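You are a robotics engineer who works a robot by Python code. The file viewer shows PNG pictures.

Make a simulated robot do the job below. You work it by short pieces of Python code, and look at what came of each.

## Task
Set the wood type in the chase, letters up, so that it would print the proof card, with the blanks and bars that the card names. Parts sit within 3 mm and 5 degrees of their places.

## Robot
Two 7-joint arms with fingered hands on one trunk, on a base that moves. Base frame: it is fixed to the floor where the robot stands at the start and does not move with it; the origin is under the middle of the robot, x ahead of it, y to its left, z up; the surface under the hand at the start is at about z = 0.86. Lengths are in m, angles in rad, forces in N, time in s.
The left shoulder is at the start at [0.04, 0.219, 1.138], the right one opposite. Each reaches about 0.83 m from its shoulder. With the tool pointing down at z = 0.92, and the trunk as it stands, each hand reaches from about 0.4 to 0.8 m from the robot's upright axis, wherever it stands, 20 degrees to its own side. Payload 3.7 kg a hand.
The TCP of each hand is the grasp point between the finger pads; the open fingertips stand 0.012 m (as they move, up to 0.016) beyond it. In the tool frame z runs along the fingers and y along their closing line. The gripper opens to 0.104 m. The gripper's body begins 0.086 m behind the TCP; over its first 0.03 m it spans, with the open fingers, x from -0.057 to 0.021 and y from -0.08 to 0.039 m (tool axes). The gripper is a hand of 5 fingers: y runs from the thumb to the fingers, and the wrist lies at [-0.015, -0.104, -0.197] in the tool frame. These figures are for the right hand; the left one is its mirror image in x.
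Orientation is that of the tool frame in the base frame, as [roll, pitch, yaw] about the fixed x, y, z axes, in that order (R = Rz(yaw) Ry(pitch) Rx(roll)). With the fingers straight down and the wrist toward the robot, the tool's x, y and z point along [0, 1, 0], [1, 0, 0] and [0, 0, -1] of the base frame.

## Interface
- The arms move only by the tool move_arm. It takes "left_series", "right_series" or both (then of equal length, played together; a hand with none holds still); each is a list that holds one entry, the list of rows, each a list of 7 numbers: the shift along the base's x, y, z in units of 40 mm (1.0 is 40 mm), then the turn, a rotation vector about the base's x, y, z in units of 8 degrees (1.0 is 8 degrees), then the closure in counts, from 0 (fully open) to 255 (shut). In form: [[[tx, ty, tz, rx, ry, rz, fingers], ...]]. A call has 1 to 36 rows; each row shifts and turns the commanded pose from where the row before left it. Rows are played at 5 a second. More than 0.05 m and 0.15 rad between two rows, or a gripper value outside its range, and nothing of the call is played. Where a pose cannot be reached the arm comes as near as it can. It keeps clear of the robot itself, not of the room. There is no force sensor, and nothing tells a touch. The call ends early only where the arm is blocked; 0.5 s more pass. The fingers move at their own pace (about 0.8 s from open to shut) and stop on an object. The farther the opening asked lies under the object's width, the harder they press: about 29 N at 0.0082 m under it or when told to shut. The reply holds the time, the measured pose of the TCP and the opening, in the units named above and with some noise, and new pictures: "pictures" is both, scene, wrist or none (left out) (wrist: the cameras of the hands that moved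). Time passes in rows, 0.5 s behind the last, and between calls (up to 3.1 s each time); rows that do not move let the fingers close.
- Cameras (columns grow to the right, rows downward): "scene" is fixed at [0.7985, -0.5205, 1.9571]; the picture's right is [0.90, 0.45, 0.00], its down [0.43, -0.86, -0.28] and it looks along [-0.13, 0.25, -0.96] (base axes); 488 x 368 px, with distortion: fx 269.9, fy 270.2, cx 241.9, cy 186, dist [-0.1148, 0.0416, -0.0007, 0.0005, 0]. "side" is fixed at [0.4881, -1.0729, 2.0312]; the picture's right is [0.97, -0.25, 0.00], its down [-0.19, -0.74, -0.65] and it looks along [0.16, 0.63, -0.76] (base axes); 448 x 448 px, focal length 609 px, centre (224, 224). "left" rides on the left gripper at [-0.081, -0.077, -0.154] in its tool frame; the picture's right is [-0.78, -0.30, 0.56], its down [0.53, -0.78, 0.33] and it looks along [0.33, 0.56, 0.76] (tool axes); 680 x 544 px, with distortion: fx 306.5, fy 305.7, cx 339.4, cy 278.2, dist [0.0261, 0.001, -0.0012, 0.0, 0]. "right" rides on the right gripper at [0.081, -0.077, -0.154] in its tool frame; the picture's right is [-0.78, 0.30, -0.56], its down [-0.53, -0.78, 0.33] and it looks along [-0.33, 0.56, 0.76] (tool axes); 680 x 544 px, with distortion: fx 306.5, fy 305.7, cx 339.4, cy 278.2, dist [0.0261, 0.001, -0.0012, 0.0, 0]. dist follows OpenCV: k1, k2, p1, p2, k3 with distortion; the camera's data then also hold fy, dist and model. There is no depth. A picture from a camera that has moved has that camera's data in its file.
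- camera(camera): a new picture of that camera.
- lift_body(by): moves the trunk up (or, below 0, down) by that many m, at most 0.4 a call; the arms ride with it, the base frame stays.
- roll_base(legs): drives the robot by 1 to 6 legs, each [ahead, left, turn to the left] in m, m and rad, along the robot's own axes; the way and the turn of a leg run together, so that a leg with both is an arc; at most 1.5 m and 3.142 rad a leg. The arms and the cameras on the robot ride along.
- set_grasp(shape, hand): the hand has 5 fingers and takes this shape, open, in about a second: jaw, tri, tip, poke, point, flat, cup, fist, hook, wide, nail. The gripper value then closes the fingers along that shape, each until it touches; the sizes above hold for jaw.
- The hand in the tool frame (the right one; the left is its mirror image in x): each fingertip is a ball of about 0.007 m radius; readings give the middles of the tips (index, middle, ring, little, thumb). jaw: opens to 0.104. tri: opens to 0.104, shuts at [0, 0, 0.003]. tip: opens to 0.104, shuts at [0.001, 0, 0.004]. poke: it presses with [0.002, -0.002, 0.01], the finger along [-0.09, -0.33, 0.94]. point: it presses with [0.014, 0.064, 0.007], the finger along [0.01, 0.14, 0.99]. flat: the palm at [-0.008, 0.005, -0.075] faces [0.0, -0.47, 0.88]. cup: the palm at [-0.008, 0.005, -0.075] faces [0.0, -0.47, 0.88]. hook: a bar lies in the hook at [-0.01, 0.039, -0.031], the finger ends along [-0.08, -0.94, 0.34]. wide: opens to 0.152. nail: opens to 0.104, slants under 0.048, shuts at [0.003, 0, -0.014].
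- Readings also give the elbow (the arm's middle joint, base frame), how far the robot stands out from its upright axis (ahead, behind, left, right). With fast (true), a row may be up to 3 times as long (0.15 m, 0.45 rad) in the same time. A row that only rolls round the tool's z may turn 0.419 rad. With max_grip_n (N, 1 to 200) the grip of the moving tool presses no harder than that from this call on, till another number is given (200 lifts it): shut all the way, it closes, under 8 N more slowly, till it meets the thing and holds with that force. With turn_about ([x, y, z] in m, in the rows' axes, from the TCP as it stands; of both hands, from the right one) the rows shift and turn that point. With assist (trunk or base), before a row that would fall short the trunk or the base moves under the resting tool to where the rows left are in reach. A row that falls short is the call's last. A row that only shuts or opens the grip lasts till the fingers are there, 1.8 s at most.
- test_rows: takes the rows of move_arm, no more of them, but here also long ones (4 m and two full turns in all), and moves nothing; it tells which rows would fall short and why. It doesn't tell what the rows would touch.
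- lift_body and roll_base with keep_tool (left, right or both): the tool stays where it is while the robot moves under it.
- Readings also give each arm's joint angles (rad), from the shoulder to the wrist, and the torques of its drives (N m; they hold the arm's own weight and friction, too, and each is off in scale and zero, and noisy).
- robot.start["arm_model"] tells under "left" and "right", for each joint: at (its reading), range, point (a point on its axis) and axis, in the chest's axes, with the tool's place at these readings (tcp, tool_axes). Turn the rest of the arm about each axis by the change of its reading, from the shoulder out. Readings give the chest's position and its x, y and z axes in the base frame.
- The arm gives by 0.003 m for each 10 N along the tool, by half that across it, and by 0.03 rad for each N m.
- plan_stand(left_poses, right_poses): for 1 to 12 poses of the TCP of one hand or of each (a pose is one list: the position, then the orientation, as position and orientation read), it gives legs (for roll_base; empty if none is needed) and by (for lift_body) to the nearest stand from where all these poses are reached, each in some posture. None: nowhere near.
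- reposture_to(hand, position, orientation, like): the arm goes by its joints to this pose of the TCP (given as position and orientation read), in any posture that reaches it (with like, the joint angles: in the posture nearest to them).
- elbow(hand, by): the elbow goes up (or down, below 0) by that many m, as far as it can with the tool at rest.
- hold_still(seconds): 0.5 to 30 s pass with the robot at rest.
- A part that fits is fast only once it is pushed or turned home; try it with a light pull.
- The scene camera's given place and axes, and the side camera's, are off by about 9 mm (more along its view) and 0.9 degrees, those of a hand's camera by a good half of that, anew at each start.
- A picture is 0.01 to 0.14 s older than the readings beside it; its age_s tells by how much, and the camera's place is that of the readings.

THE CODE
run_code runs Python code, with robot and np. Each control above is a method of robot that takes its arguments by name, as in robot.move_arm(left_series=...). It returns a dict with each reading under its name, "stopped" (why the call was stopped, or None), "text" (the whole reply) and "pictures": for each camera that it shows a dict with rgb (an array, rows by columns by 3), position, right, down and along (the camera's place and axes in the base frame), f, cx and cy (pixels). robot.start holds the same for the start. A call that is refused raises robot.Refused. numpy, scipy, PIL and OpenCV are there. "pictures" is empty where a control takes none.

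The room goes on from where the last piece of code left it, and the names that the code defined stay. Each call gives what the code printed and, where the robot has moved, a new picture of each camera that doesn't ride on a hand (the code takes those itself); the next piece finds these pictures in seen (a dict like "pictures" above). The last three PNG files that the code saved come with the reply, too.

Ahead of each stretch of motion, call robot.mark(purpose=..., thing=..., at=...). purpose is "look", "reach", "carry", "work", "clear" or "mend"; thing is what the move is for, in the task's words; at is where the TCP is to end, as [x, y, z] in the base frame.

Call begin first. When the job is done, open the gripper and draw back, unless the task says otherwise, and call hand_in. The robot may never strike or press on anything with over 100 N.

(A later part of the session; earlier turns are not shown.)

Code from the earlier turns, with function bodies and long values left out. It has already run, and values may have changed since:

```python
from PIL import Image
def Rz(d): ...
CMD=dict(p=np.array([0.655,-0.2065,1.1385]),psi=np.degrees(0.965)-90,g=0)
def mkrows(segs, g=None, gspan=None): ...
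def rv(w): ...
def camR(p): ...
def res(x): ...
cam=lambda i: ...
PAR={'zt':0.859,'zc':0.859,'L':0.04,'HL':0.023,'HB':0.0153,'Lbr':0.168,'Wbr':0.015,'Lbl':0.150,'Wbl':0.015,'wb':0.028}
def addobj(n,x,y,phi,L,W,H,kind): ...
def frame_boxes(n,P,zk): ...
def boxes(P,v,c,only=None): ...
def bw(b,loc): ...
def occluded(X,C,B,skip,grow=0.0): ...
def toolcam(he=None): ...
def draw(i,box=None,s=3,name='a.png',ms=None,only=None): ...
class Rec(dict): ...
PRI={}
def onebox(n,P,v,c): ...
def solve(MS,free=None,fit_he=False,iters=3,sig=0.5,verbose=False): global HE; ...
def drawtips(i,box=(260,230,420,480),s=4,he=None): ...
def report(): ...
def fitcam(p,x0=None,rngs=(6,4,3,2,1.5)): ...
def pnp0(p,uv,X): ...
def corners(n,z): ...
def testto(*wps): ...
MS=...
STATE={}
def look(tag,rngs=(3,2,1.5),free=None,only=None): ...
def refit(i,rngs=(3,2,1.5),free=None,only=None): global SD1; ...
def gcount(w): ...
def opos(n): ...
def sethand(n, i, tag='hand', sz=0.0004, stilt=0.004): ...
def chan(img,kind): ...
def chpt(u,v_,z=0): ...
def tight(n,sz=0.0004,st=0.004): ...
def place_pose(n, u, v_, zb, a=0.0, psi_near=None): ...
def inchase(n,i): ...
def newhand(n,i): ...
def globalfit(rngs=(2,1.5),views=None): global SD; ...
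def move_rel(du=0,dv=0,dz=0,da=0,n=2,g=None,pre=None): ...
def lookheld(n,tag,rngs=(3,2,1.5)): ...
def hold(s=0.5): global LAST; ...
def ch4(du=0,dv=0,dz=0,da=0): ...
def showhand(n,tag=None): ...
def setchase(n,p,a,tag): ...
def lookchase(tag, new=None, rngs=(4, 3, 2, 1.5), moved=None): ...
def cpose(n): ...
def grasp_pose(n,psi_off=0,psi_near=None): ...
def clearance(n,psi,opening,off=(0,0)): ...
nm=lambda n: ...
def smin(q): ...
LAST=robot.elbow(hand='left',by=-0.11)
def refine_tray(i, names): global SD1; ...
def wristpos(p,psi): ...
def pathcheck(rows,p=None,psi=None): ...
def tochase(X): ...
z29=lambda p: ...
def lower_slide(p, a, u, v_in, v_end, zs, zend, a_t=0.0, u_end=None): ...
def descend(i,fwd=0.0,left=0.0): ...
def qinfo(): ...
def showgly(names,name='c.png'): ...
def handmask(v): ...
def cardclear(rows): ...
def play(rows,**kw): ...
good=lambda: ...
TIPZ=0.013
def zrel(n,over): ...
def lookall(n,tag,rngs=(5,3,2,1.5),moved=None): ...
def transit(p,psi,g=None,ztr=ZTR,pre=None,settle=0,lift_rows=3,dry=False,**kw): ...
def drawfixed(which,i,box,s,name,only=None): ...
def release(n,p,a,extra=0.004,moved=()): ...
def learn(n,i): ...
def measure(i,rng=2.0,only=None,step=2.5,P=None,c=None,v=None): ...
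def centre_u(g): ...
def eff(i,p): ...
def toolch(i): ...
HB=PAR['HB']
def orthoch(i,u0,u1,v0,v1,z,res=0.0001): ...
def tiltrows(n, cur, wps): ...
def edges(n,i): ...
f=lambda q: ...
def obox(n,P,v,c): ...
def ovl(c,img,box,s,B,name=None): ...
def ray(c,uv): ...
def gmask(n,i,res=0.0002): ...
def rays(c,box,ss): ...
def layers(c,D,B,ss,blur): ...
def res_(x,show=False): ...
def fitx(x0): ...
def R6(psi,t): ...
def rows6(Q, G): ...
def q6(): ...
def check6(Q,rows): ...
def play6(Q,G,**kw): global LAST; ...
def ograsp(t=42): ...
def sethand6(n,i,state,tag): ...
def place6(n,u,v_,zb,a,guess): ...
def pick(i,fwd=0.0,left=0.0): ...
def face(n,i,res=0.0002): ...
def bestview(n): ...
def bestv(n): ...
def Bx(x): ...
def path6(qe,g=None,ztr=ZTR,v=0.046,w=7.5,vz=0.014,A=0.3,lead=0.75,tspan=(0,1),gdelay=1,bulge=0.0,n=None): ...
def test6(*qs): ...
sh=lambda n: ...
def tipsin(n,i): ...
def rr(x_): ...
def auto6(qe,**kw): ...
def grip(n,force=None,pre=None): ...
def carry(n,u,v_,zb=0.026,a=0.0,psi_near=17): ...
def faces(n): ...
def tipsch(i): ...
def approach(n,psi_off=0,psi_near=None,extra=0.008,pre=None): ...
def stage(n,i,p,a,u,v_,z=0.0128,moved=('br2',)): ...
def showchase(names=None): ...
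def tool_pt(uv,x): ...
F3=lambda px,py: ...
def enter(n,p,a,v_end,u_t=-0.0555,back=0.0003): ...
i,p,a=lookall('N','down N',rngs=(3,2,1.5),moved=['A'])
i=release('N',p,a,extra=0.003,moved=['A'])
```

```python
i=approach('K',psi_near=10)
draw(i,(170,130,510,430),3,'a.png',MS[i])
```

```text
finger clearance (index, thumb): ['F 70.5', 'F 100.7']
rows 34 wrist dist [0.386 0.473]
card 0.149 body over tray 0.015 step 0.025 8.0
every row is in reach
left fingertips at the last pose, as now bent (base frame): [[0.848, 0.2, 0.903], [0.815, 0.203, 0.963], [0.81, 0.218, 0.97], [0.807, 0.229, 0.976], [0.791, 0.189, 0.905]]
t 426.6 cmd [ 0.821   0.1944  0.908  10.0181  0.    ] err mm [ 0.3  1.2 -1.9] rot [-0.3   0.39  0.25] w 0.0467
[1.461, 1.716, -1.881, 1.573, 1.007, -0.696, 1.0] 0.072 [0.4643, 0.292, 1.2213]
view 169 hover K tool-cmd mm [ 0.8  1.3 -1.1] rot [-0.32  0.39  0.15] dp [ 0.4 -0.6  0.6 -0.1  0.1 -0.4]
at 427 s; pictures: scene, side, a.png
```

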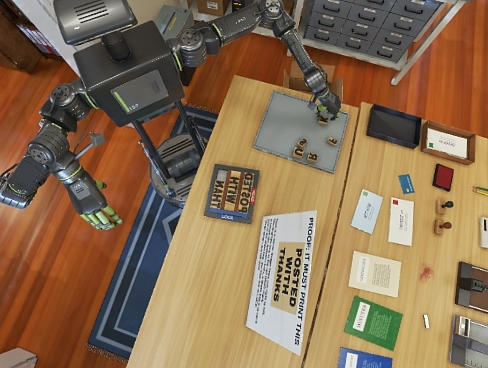

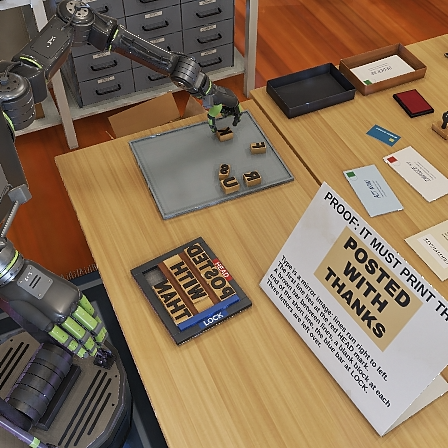

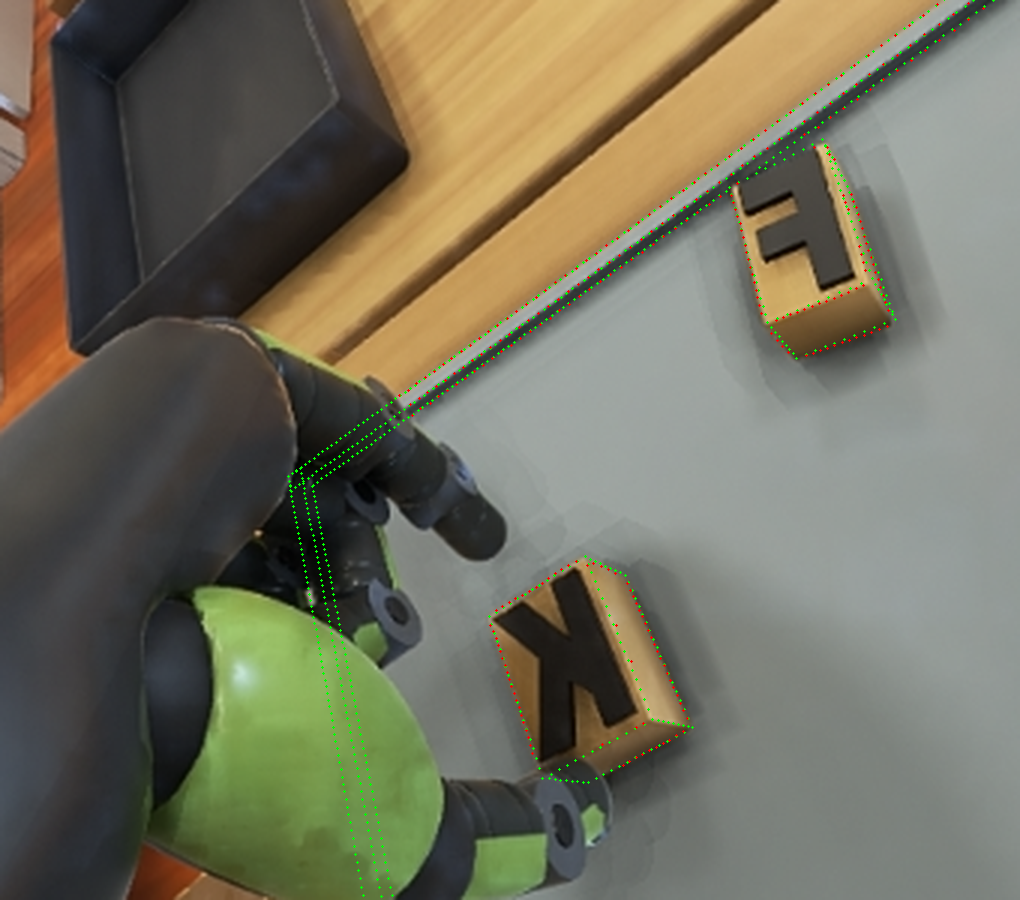

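```python
i=pick(i)
i,p,a=carry('K',-0.0565,0.0610,zb=0.025)
print(eff(i,p)*1000, zrel('K',HB))
draw(i,(200,150,540,480),3,'a.png',MS[i])
```

```text
view 169 hover K tool-cmd mm [ 0.8  1.3 -1.1] rot [-0.32  0.39  0.15] dp [ 0.4 -0.6  0.6 -0.1  0.1 -0.4]
t 428.6 cmd [0.8205 0.1935 0.887 ] 10.0 err mm [-2.  -0.7  0.4] rot [-0.42  0.37  0.23] w 0.0467
view 170 at K tool-cmd mm [-1.4 -0.2  0.6] rot [-0.37  0.37  0.14] dp [ 0.7  0.3 -0.3  0.2  0.  -0.3]
off target mm (fwd,left,up) [-2.1 -0.7  1.2]
t 429.8 cmd [0.8205 0.1935 0.8858] 10.0 err mm [-0.5  0.1  1.3] rot [-0.42  0.37  0.23] w 0.0375
[-0.0006, 0.0225, 0.0038] [-0.0002, -0.0279, 0.0031]
view 171 grip K tool-cmd mm [-1.  -0.2  1. ] rot [-0.39  0.39  0.11] dp [ 0.1 -0.4  0.4  0.4  0.7 -0.7]
K@hand171 xyz mm 1.1 0.8 -0.3 a,rx,ry deg -0.11 0.31 -0.45
view 171 grip K tool-cmd mm [-1.  -0.2  1. ] rot [-0.39  0.39  0.11] dp [ 0.1 -0.4  0.4  0.4  0.7 -0.7]
K@hand171 xyz mm -1.6 1.4 -0.3 a,rx,ry deg -1.03 0.31 -0.45
tip centres under the top, mm 2.8
rows 30 wrist dist [0.278 0.463]
card 0.187 body over tray 0.009 step 0.03 0.5
every row is in reach
left fingertips at the last pose, as now bent (base frame): [[0.565, -0.244, 0.905], [0.536, -0.244, 0.958], [0.528, -0.229, 0.966], [0.524, -0.219, 0.973], [0.517, -0.259, 0.907]]
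t 436.7 cmd [ 0.544  -0.2511  0.9097 18.0531  0.    ] err mm [-1.  -0.9 -2.2] rot [-0.08  0.25  0.06] w 0.0346
[1.513, 0.422, -1.972, 2.108, 1.009, -1.815, 2.679] 0.152 [0.6165, -0.0595, 1.203]
view 172 hover K tool-cmd mm [-1.6 -1.5 -1.1] rot [-0.06  0.13  0.12] dp [-0.7 -0.7  0.9  0.3 -1.1  1.3]
K@hand172 xyz mm -1.0 1.0 -0.3 a,rx,ry deg -0.85 0.30 -0.44
K in chase u,v,z mm [-58.   59.7  23.9] yaw -0.43 tilt u,v [-0.3 -0.3]
[-57.14883103  60.59547261  24.93961679] 0.008061118795670801
at 437 s; pictures: scene, side, a.png
```

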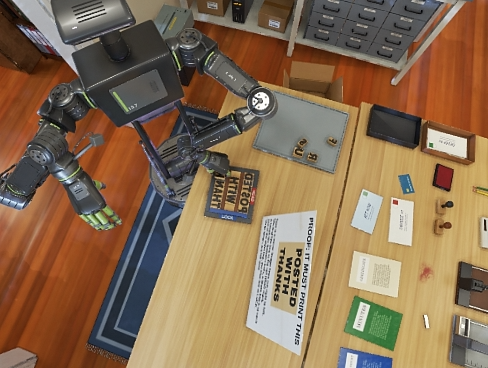

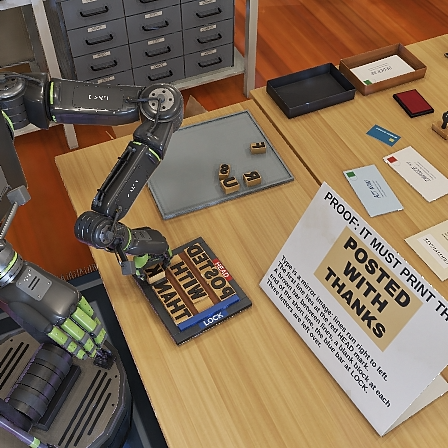

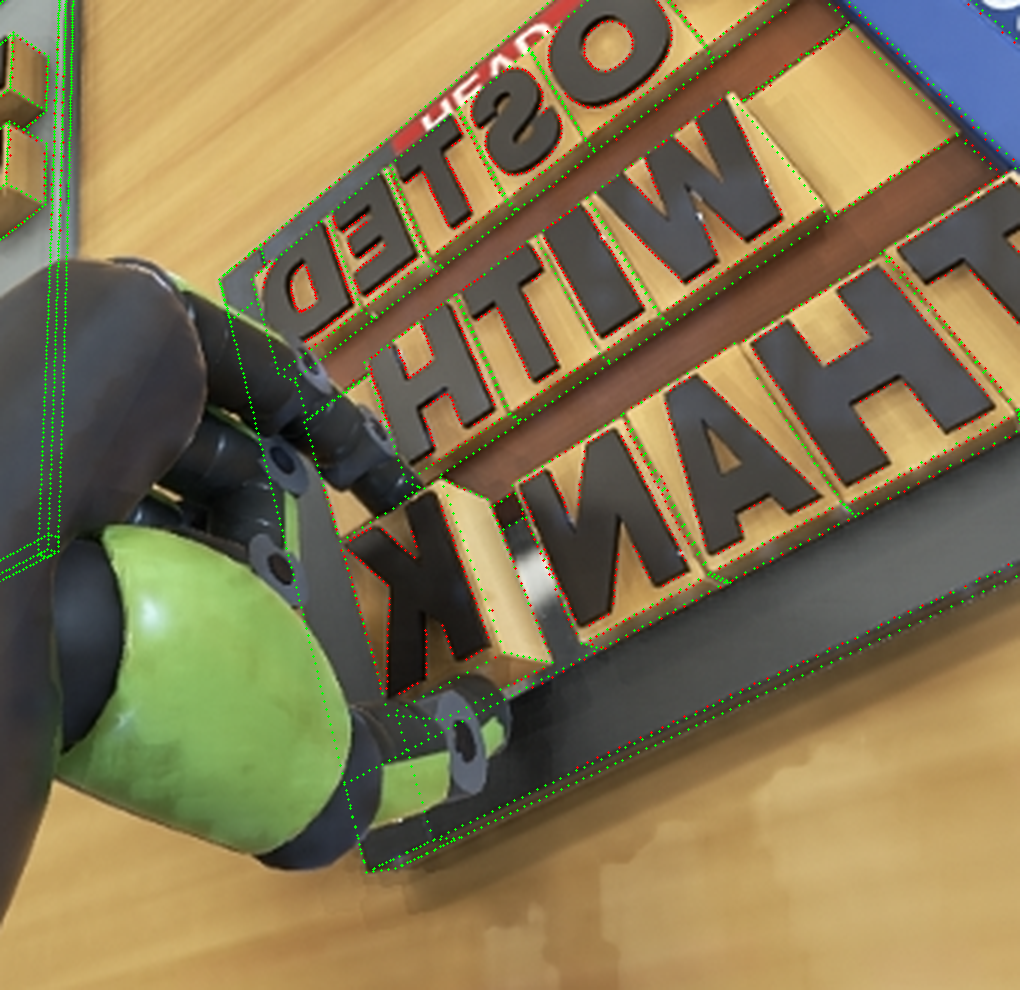

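```python
i,p,a=stage('K',i,p,a,-0.0568,0.0580,z=0.0132,moved=('N','A','H2','T3'))
assert 0.0113<p[2]<0.0150 and -0.0595<p[0]<-0.0555
enter('K',p,a,0.0528,u_t=-0.0556)
i,p,a=lookall('K','down K',rngs=(3,2,1.5),moved=['N','A','H2','T3']); edges('K',i); print(toolch(i)[2]-TIPZ)
draw(i,(260,200,560,420),4,'a.png',MS[i])
```

```text
t 437.6 cmd [ 0.5452 -0.2535  0.898 ] 18.4 err mm [-1.3 -1.5  0. ] rot [0.04 0.23 0.4 ] w 0.0353
view 173 mouth K tool-cmd mm [-2.4 -0.7 -0.4] rot [0.05 0.2  0.37] dp [-0.7  0.4 -0.3 -0.2  0.   0.6]
K@hand173 xyz mm -0.9 0.6 -0.3 a,rx,ry deg 0.76 0.32 -0.43
  T3   u -56.0 v -64.7 a -0.1  sd 0.11 0.08 0.3
  H2   u -56.6 v -35.5 a 0.1  sd 0.11 0.08 0.3
  A    u -56.0 v -5.2 a -0.0  sd 0.12 0.09 0.4
  N    u -56.5 v 24.7 a 0.5  sd 0.13 0.10 0.4
K in chase u,v,z mm [-58.   57.7  12.8] yaw 1.74 tilt u,v [-0.2 -0.4]
right [array([-37.7,  43.8,  12.8]), array([-77.5,  42.6,  12.6])]
left [array([-38.6,  72.8,  13. ]), array([-78.4,  71.6,  12.8])]
t 438.9 cmd [ 0.5487 -0.2575  0.8937] 17.5 err mm [-1.5  0.3 -1.1] rot [-0.26  0.07  0.23] w 0.0353
view 174 down K tool-cmd mm [-1.9  1.  -0.7] rot [-0.23  0.05  0.2 ] dp [-0.4  0.5  0.4  0.6 -0.5 -0.3]
K@hand174 xyz mm -1.5 0.6 -0.3 a,rx,ry deg 0.04 0.36 -0.43
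  T3   u -56.0 v -64.7 a 0.1  sd 0.10 0.08 0.3
  H2   u -56.6 v -35.5 a 0.1  sd 0.11 0.08 0.3
  A    u -56.0 v -5.1 a 0.0  sd 0.11 0.09 0.3
  N    u -56.5 v 24.6 a 0.7  sd 0.13 0.10 0.4
K in chase u,v,z mm [-55.5  54.1   8.3] yaw -0.03 tilt u,v [-0.3 -0.2]
right [array([-35.5,  39.7,   8.4]), array([-75.4,  39.7,   8.2])]
left [array([-35.5,  68.6,   8.5]), array([-75.4,  68.6,   8.3])]
0.015405751044487949
at 439 s; pictures: scene, side, a.png
```

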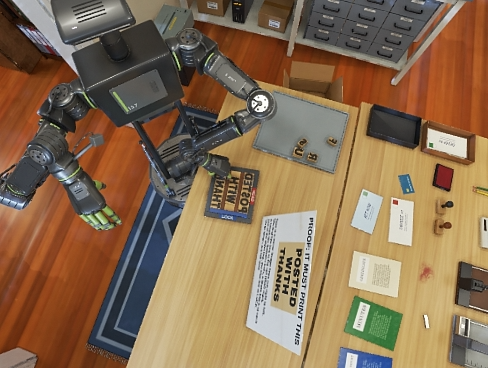

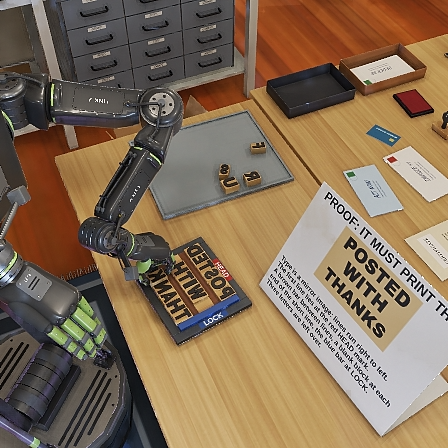

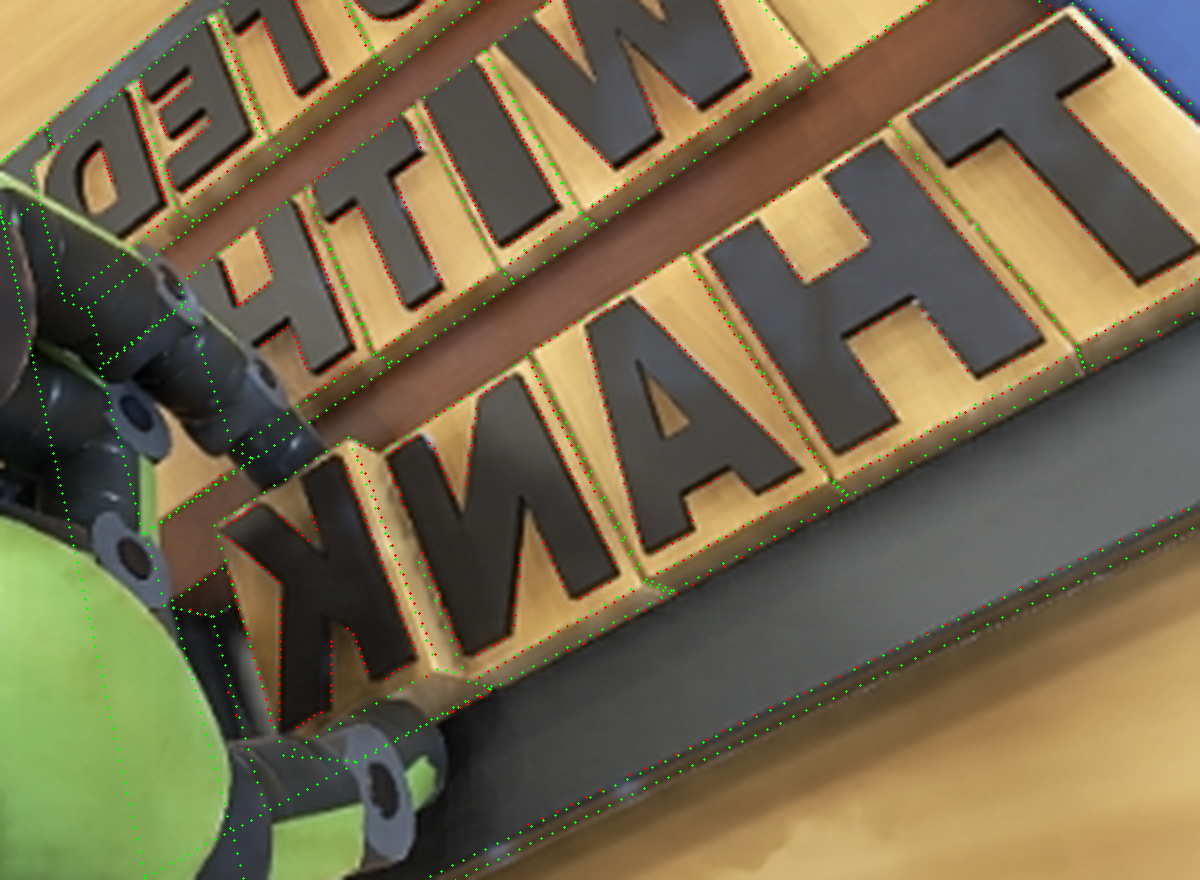

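```python
play(mkrows([(ch4(du=-0.0003,dv=-0.0014,dz=-0.0004),0,2)]))
k0='K@'+STATE['K']; PRI[k0+'.rx']=(PAR[k0+'.rx'],0.04)
i,p,a=lookall('K','push K',rngs=(3,2,1.5),moved=['N','A','H2','T3','blue']); edges('K',i); print(toolch(i)[2]-TIPZ)
draw(i,(260,200,560,420),4,'a.png',MS[i])
```

```text
t 439.4 cmd [ 0.5488 -0.2589  0.8933] 17.5 err mm [-1.7  1.2  0.5] rot [-0.26  0.07  0.23] w 0.0354
view 175 push K tool-cmd mm [-1.7  1.4 -0.3] rot [-0.24  0.05  0.21] dp [ 0.2 -0.  -0.2  0.2 -0.2  0.2]
K@hand175 xyz mm -1.4 0.9 -0.3 a,rx,ry deg -0.01 1.13 -0.42
  blue u -1.2 v -85.5 a -90.0  sd 0.24 0.08 0.1
  T3   u -56.0 v -64.7 a -0.0  sd 0.11 0.08 0.3
  H2   u -56.6 v -35.5 a 0.1  sd 0.11 0.08 0.3
  A    u -56.0 v -5.2 a 0.1  sd 0.11 0.10 0.4
  N    u -56.6 v 23.8 a 0.6  sd 0.12 0.11 0.4
K in chase u,v,z mm [-55.4  53.7   8.2] yaw -0.06 tilt u,v [-0.3 -0.9]
right [array([-35.5,  39.2,   8.1]), array([-75.3,  39.3,   7.9])]
left [array([-35.4,  68.2,   8.6]), array([-75.3,  68.2,   8.3])]
0.015386025443161045
at 439 s; pictures: scene, side, a.png
```

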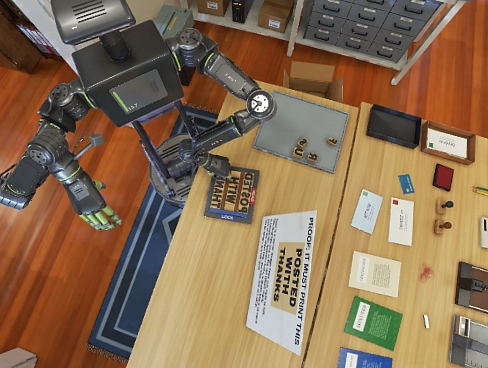

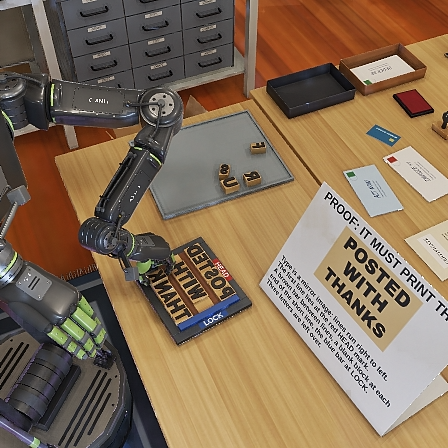

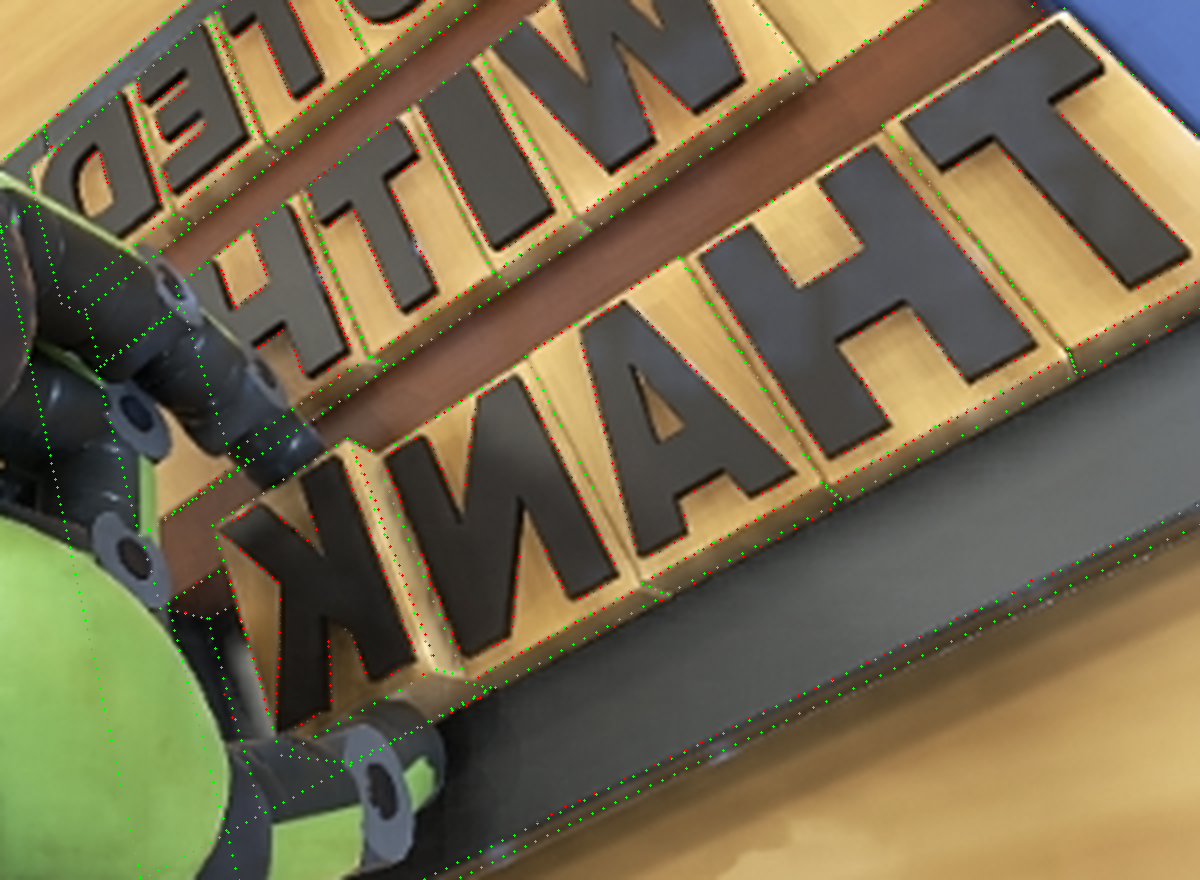

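```python
play(mkrows([(ch4(dv=-0.0009),0,1)]))
i,p,a=lookall('K','push K',rngs=(3,2,1.5),moved=['N','A','H2','T3','blue']); edges('K',i); print(toolch(i)[2]-TIPZ)
Image.fromarray(orthoch(i,-0.085,-0.025,-0.09,0.10,0.0198,res=0.00014)).save('a.png')
```

```text
t 439.9 cmd [ 0.5491 -0.2598  0.8933] 17.5 err mm [-0.1  1.5 -2.2] rot [-0.19  0.03  0.29] w 0.0354
view 176 push K tool-cmd mm [-1.7  1.7 -0.6] rot [-0.21  0.03  0.25] dp [-1.   0.3  0.7 -0.4 -0.1  0.3]
K@hand176 xyz mm -1.4 1.4 -0.3 a,rx,ry deg -0.10 1.40 -0.43
  blue u -1.4 v -85.5 a -90.0  sd 0.21 0.08 0.1
  T3   u -55.9 v -64.7 a -0.0  sd 0.10 0.08 0.3
  H2   u -56.6 v -35.6 a 0.1  sd 0.11 0.08 0.3
  A    u -56.0 v -5.4 a 0.0  sd 0.11 0.10 0.4
  N    u -56.5 v 23.6 a 0.5  sd 0.13 0.11 0.4
K in chase u,v,z mm [-55.2  53.6   8. ] yaw -0.11 tilt u,v [-0.3 -1.2]
right [array([-35.3,  39.1,   7.8]), array([-75.2,  39.2,   7.5])]
left [array([-35.3,  68.1,   8.4]), array([-75.1,  68.2,   8.1])]
0.015109768545244385
at 440 s; pictures: scene, side, a.png
```

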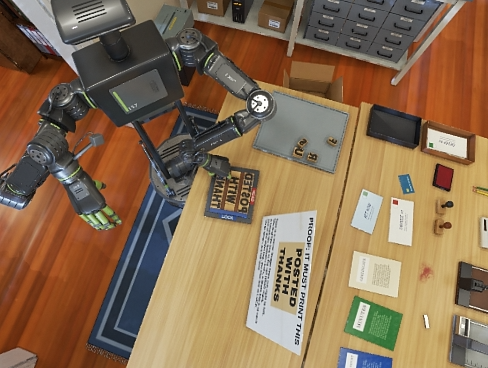

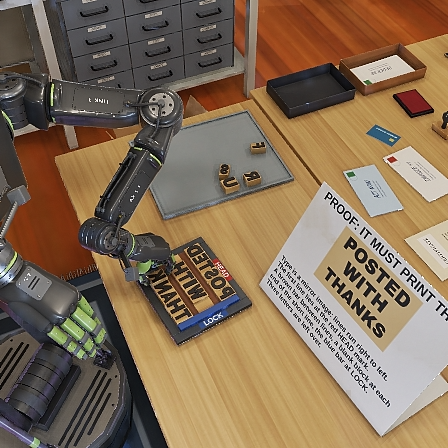

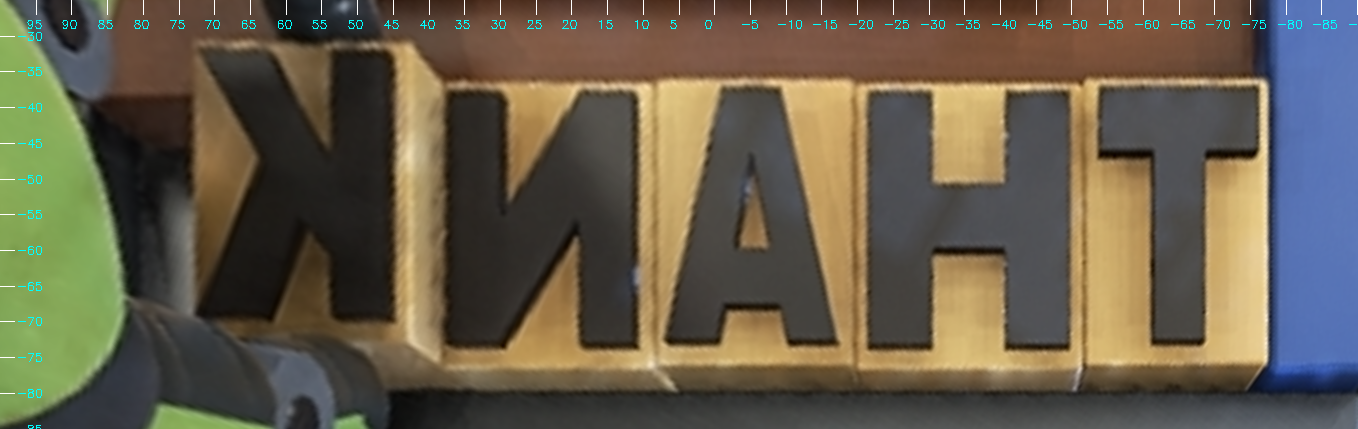

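```python
play(mkrows([(ch4(dv=0.0008,du=-0.0004),0,1)]))
i=release('K',p,a,extra=0.003,moved=['N'])
draw(i,(260,200,560,420),4,'b.png',MS[i])
u,v_,a_=cpose('K'); assert abs(v_-0.054)<0.002 and abs(a_)<3 and abs(u+0.056)<0.0015
i=approach('S2',psi_near=-111,extra=0.008)
draw(i,(170,130,510,430),3,'a.png',MS[i])
```

```text
t 440.5 cmd [ 0.5485 -0.2591  0.8933] 17.5 err mm [-1.1  0.9  0.1] rot [-0.19  0.03  0.29] w 0.0357
t 441.6 cmd [ 0.5485 -0.2591  0.8933] 17.5 err mm [-1.7  0.3 -0.5] rot [-0.25  0.02  0.18] w 0.0431
view 177 rel K tool-cmd mm [-2.  -0.1  0.1] rot [-0.27 -0.01  0.21] dp [-1.  -0.5  0.4 -0.2  0.2  0.7]
  N    u -56.7 v 23.6 a 0.6  sd 0.13 0.11 0.4
  K    u -56.4 v 54.4 a 0.4  sd 0.17 0.10 0.4
finger clearance (index, thumb): ['U -0.1', 'U 53.7']
rows 25 wrist dist [0.273 0.55 ]
card 0.162 body over tray 0.017 step 0.024 8.0
every row is in reach
left fingertips at the last pose, as now bent (base frame): [[0.77, 0.018, 0.903], [0.79, 0.045, 0.959], [0.806, 0.042, 0.968], [0.818, 0.039, 0.974], [0.791, 0.073, 0.905]]
t 447.1 cmd [   0.782     0.0454    0.908  -111.0184    0.    ] err mm [-0.4 -0.7 -1.5] rot [0.18 0.05 0.45] w 0.0469
[1.555, 1.288, -2.025, 1.045, 2.491, -1.278, -1.857] 0.075 [0.5651, 0.2047, 1.2103]
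view 178 hover S2 tool-cmd mm [-0.8 -0.1 -1.5] rot [ 0.25 -0.01  0.32] dp [ 0.   0.9  0.5  0.3 -1.1 -1.1]
at 447 s; pictures: scene, side, b.png, a.png
```

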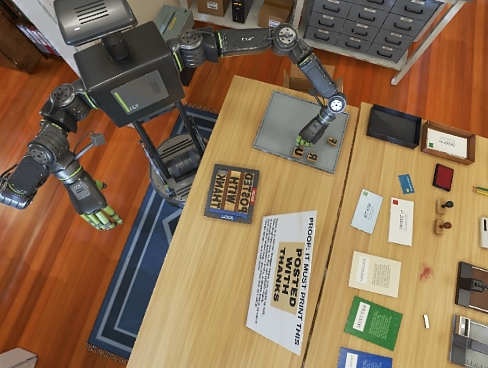

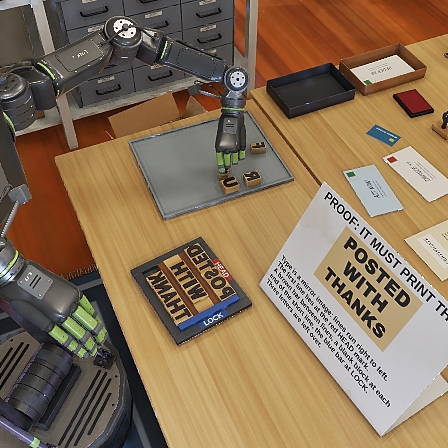

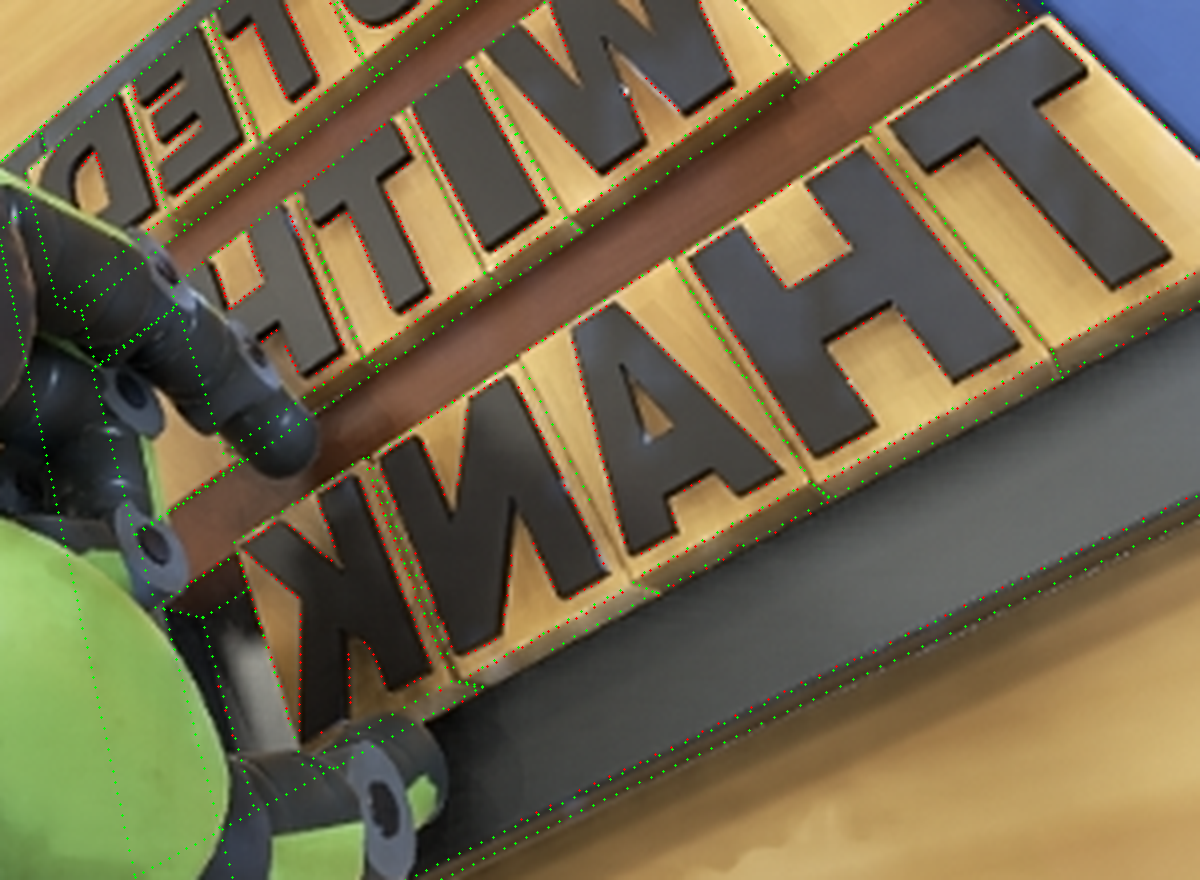

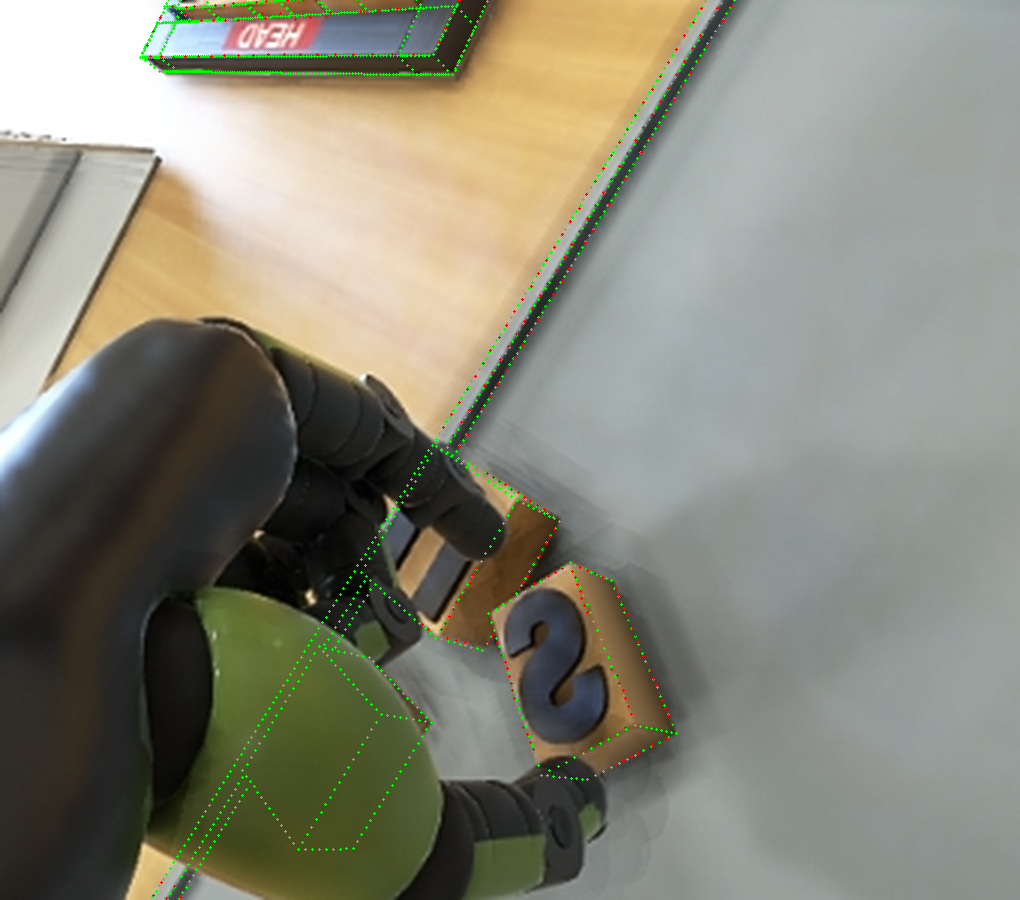

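```python
refine_tray(i,['S2']); refit(i,(2,1.5),free=lambda k:k.startswith('U.'))
def gapinfo(i):
    c=cam(i); ti=tipsin('S2',i); q=c['tp']+c['tR']@LAST['left_fingertips'][0]; b=obox('U',PAR,{},None); l=b[1].T@(q-b[0])
    print('index centre: %.1f from the S end, %.1f from the U side, height %.1f'%(ti[0][0]-PAR['L']*500,(l[1]-b[2][1]/2)*1000,l[2]*1000)); return ti
ti=gapinfo(i); print(opos('U'),opos('S2'))
psi=opos('S2')[1]; R_=Rz(psi)
d=R_@np.array([(PAR['L']*500+8.6-ti[0][0])/1000,(-0.8-ti[0][1])/1000,0]); dz=(0.0258-0.0198-ti[0][2]/1000)-0.0005
play(mkrows([(np.r_[d[:2],0,psi-CMD['psi']-0.2],0,2),(np.array([0,0,dz,0]),0,3)]))
i=look('mouth S2'); ti=gapinfo(i)
draw(i,(260,250,440,410),5,'a.png',MS[i])
```

```text
view 178 hover S2 tool-cmd mm [-0.8 -0.1 -1.5] rot [ 0.25 -0.01  0.32] dp [ 0.   0.9  0.5  0.3 -1.1 -1.1]
view 178 hover S2 tool-cmd mm [-0.9 -0.1 -1.5] rot [ 0.25 -0.02  0.32] dp [-0.   0.9  0.5  0.3 -1.2 -1.1]
tips in the frame of S2 [array([32. , -0.8, 15.7]), array([-30.2,  -0.6,  16.9])]
index centre: 12.1 from the S end, 6.7 from the U side, height 35.5
(array([ 0.78395158, -0.00514237]), np.float64(10.264543637226923)) (array([0.78215233, 0.04589601]), np.float64(-111.24796075065923))
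t 448.9 cmd [0.7832 0.0486 0.8978] -111.4 err mm [-1.8  0.5 -2.1] rot [0.23 0.03 0.31] w 0.0469
view 179 mouth S2 tool-cmd mm [-2.9 -0.1 -0.9] rot [0.24 0.03 0.26] dp [-0.3 -0.2  0.8  0.4 -0.9 -0.5]
tips in the frame of S2 [array([29.3, -2.9,  6. ]), array([-32.9,  -2.2,   7.2])]
index centre: 9.4 from the S end, 10.1 from the U side, height 25.8
at 449 s; pictures: scene, side, a.png
```

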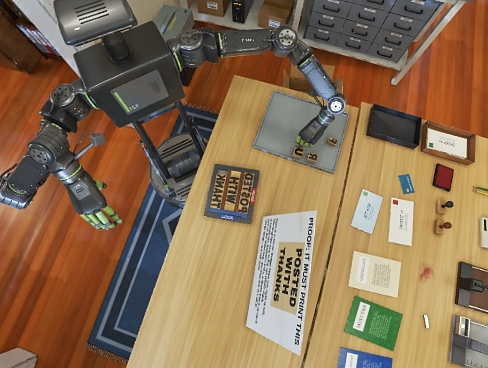

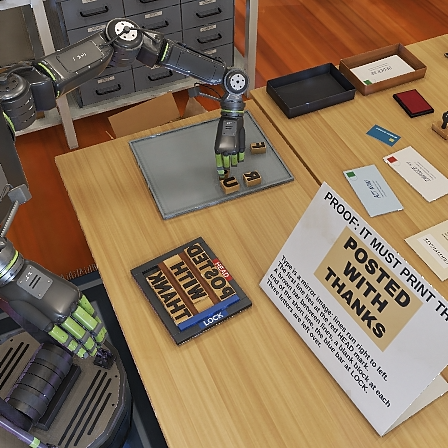

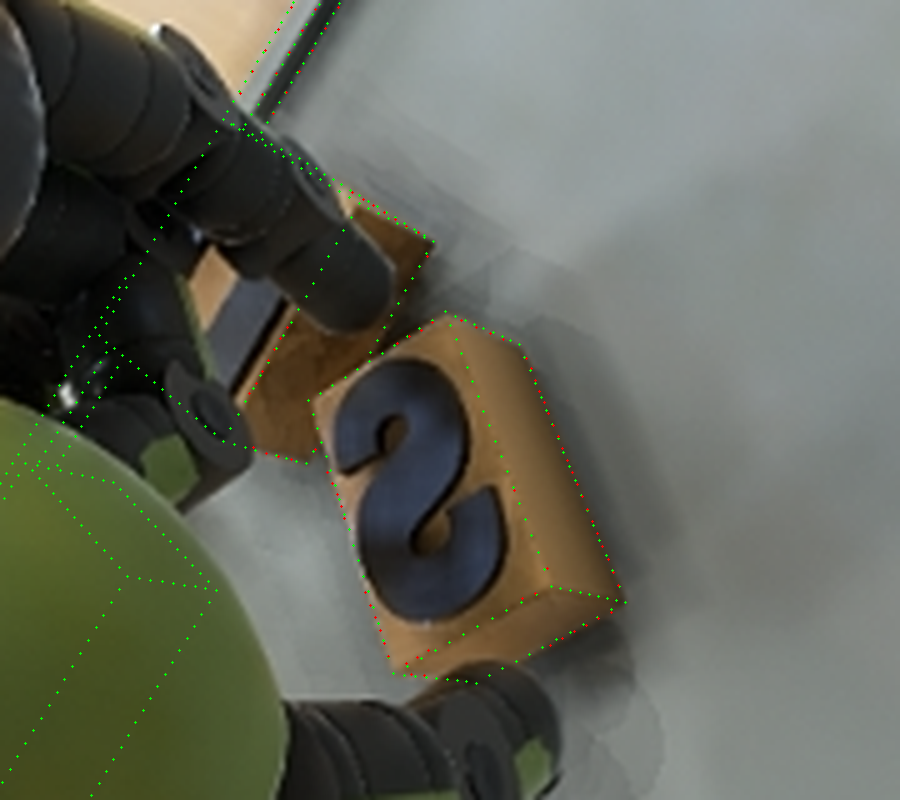

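```python
play(mkrows([(np.r_[R_@[-0.0023,0.0016,0],0],0,3),(np.array([0,0,-0.0098,0]),0,3)]))
i=look('at S2',free=lambda k:k.startswith('S2.')); ti=gapinfo(i)
assert -6<ti[0][2]<-2.3
i=grip('S2'); w=LAST['left_gripper_width']; dep=min(LAST['left_fingertips'][0][2],LAST['left_fingertips'][4][2])+PAR['S2@'+STATE['S2']+'.z']; print(w,dep)
draw(i,(260,250,440,410),5,'b.png',MS[i])
assert w>0.031 and dep>0.0015
i,p,a=carry('S2',-0.0565,0.0855,zb=0.026)
print(eff(i,p)*1000, zrel('S2',HB))
draw(i,(200,150,540,480),3,'a.png',MS[i])
```

```text
t 449.8 cmd [0.7856 0.0502 0.888 ] -111.4 err mm [-1.5  0.  -1.6] rot [0.23 0.03 0.31] w 0.0469
view 180 at S2 tool-cmd mm [-2.6 -0.5 -1.7] rot [0.22 0.02 0.3 ] dp [-0.3 -0.4 -0.1  0.7 -0.4 -0.5]
tips in the frame of S2 [array([27.5, -1.1, -4.5]), array([-34.7,   0.3,  -3.3])]
index centre: 7.6 from the S end, 10.8 from the U side, height 15.3
t 451.1 cmd [0.7856 0.0502 0.888 ] -111.4 err mm [-1.5  0.  -1.5] rot [0.23 0.03 0.31] w 0.0349
[-0.0008, 0.0247, 0.004] [-0.0001, -0.0263, 0.0037]
view 181 grip S2 tool-cmd mm [-2.6 -0.4 -1.6] rot [0.23 0.01 0.3 ] dp [-0.3 -0.4 -0.1  0.8 -0.5 -0.6]
S2@hand181 xyz mm 3.7 0.5 0.1 a,rx,ry deg 0.58 0.09 -0.21
view 181 grip S2 tool-cmd mm [-2.6 -0.4 -1.6] rot [0.23 0.01 0.3 ] dp [-0.3 -0.4 -0.1  0.8 -0.5 -0.6]
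S2@hand181 xyz mm -0.2 0.1 0.2 a,rx,ry deg 0.34 0.15 -0.22
0.0349 0.0039025001346272106
rows 29 wrist dist [0.254 0.56 ]
rows 29 wrist dist [0.26 0.56]
rows 29 wrist dist [0.264 0.56 ]
rows 29 wrist dist [0.269 0.56 ]
rows 29 wrist dist [0.273 0.56 ]
card 0.166 body over tray 0.011 step 0.026 7.7
every row is in reach
left fingertips at the last pose, as now bent (base frame): [[0.557, -0.22, 0.905], [0.528, -0.22, 0.961], [0.519, -0.206, 0.969], [0.516, -0.195, 0.975], [0.509, -0.235, 0.907]]
t 458.1 cmd [ 0.5349 -0.227   0.9102 17.6414  0.    ] err mm [-1.3 -0.5  0.1] rot [ 0.08 -0.07  0.02] w 0.0356
[1.499, 0.485, -1.948, 2.22, 0.99, -1.876, 2.704] 0.143 [0.6206, -0.0389, 1.1892]
view 182 hover S2 tool-cmd mm [-2.3 -0.7 -0. ] rot [-0.13 -0.04 -0.  ] dp [-0.9  0.1  0.  -1.3  0.6  0.6]
S2@hand182 xyz mm -0.7 0.2 0.2 a,rx,ry deg -0.41 0.12 -0.23
S2 in chase u,v,z mm [-59.4  85.5  26. ] yaw -0.51 tilt u,v [-0.2  0. ]
[-58.36665809  85.9077395   26.21990416] 0.008584417568529647
at 458 s; pictures: scene, side, b.png, a.png
```

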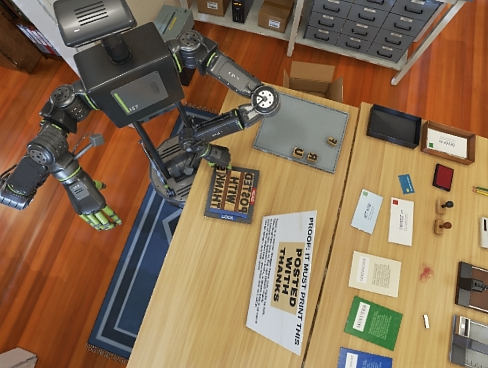

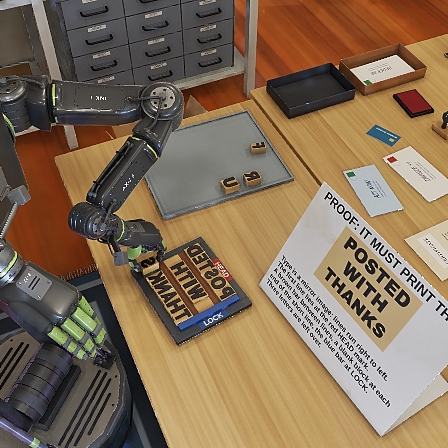

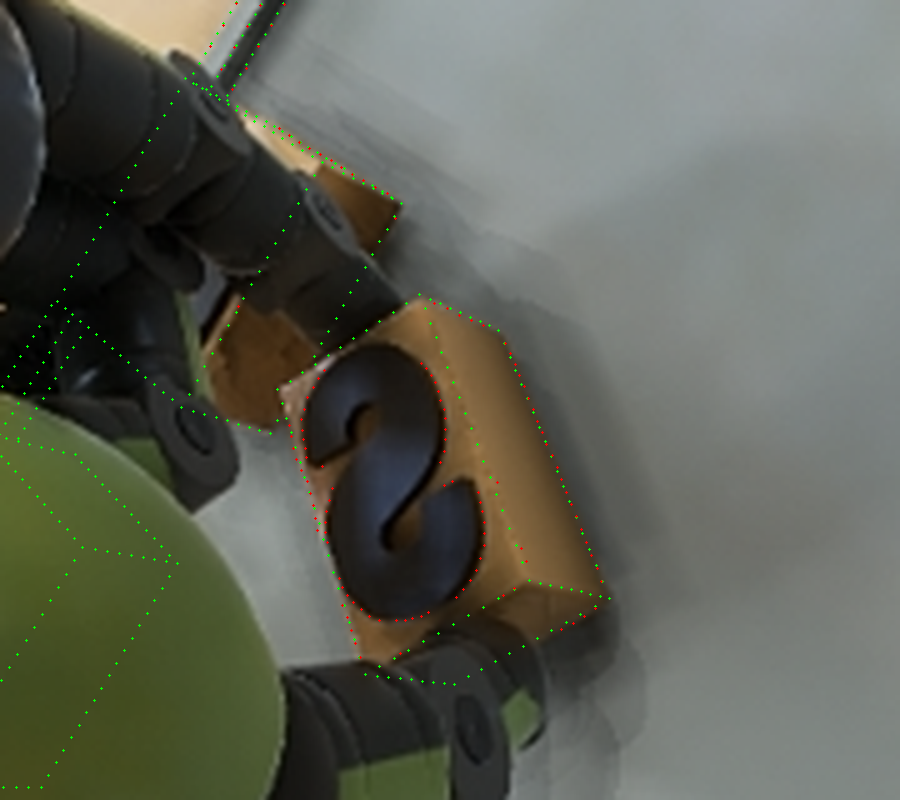

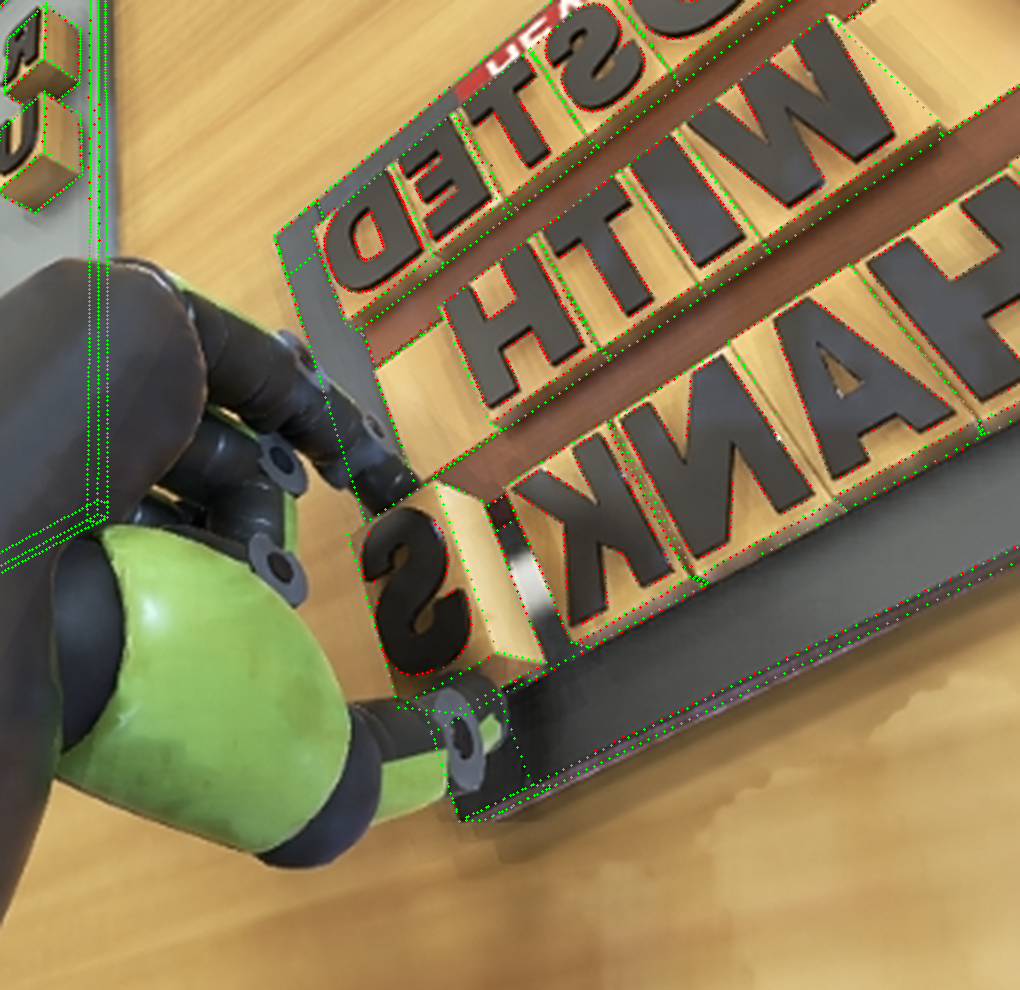

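```python
pe=eff(i,p)
play(mkrows([(ch4(-0.0566-pe[0],0.0840-pe[1],0,0.4),0,2),(ch4(dz=0.0135-pe[2]),0,3),(ch4(dv=-0.0036),3,2)]))
k0='S2@'+STATE['S2']; PRI[k0+'.rx']=(PAR[k0+'.rx'],0.03)
i,p,a=lookall('S2','mouth S2',rngs=(3,2,1.5),moved=['K','N']); edges('S2',i); faces('K')
draw(i,(260,250,440,410),5,'a.png',MS[i])
```

```text
t 459.2 cmd [ 0.5383 -0.2317  0.8975] 18.0 err mm [-1.9 -0.9 -0.2] rot [0.03 0.1  0.19] w 0.0356
view 183 mouth S2 tool-cmd mm [-2.1  0.3 -0.4] rot [-0.01  0.03  0.12] dp [-0.7  0.6 -0.3 -0.5 -0.7  0.2]
S2@hand183 xyz mm -0.7 0.2 0.2 a,rx,ry deg 0.27 1.51 -0.22
  N    u -56.7 v 23.7 a 0.8  sd 0.11 0.10 0.4
  K    u -56.7 v 54.1 a -0.4  sd 0.13 0.09 0.4
S2 in chase u,v,z mm [-57.2  81.4  12.9] yaw 0.68 tilt u,v [-0.2 -1.5]
right [array([-37.1,  69.2,  12.6]), array([-77. ,  68.8,  12.5])]
left [array([-37.4,  94. ,  13.3]), array([-77.3,  93.6,  13.1])]
K right face (head,foot) [39.4 39.7] left face [68.4 68.7]
at 459 s; pictures: scene, side, a.png
```

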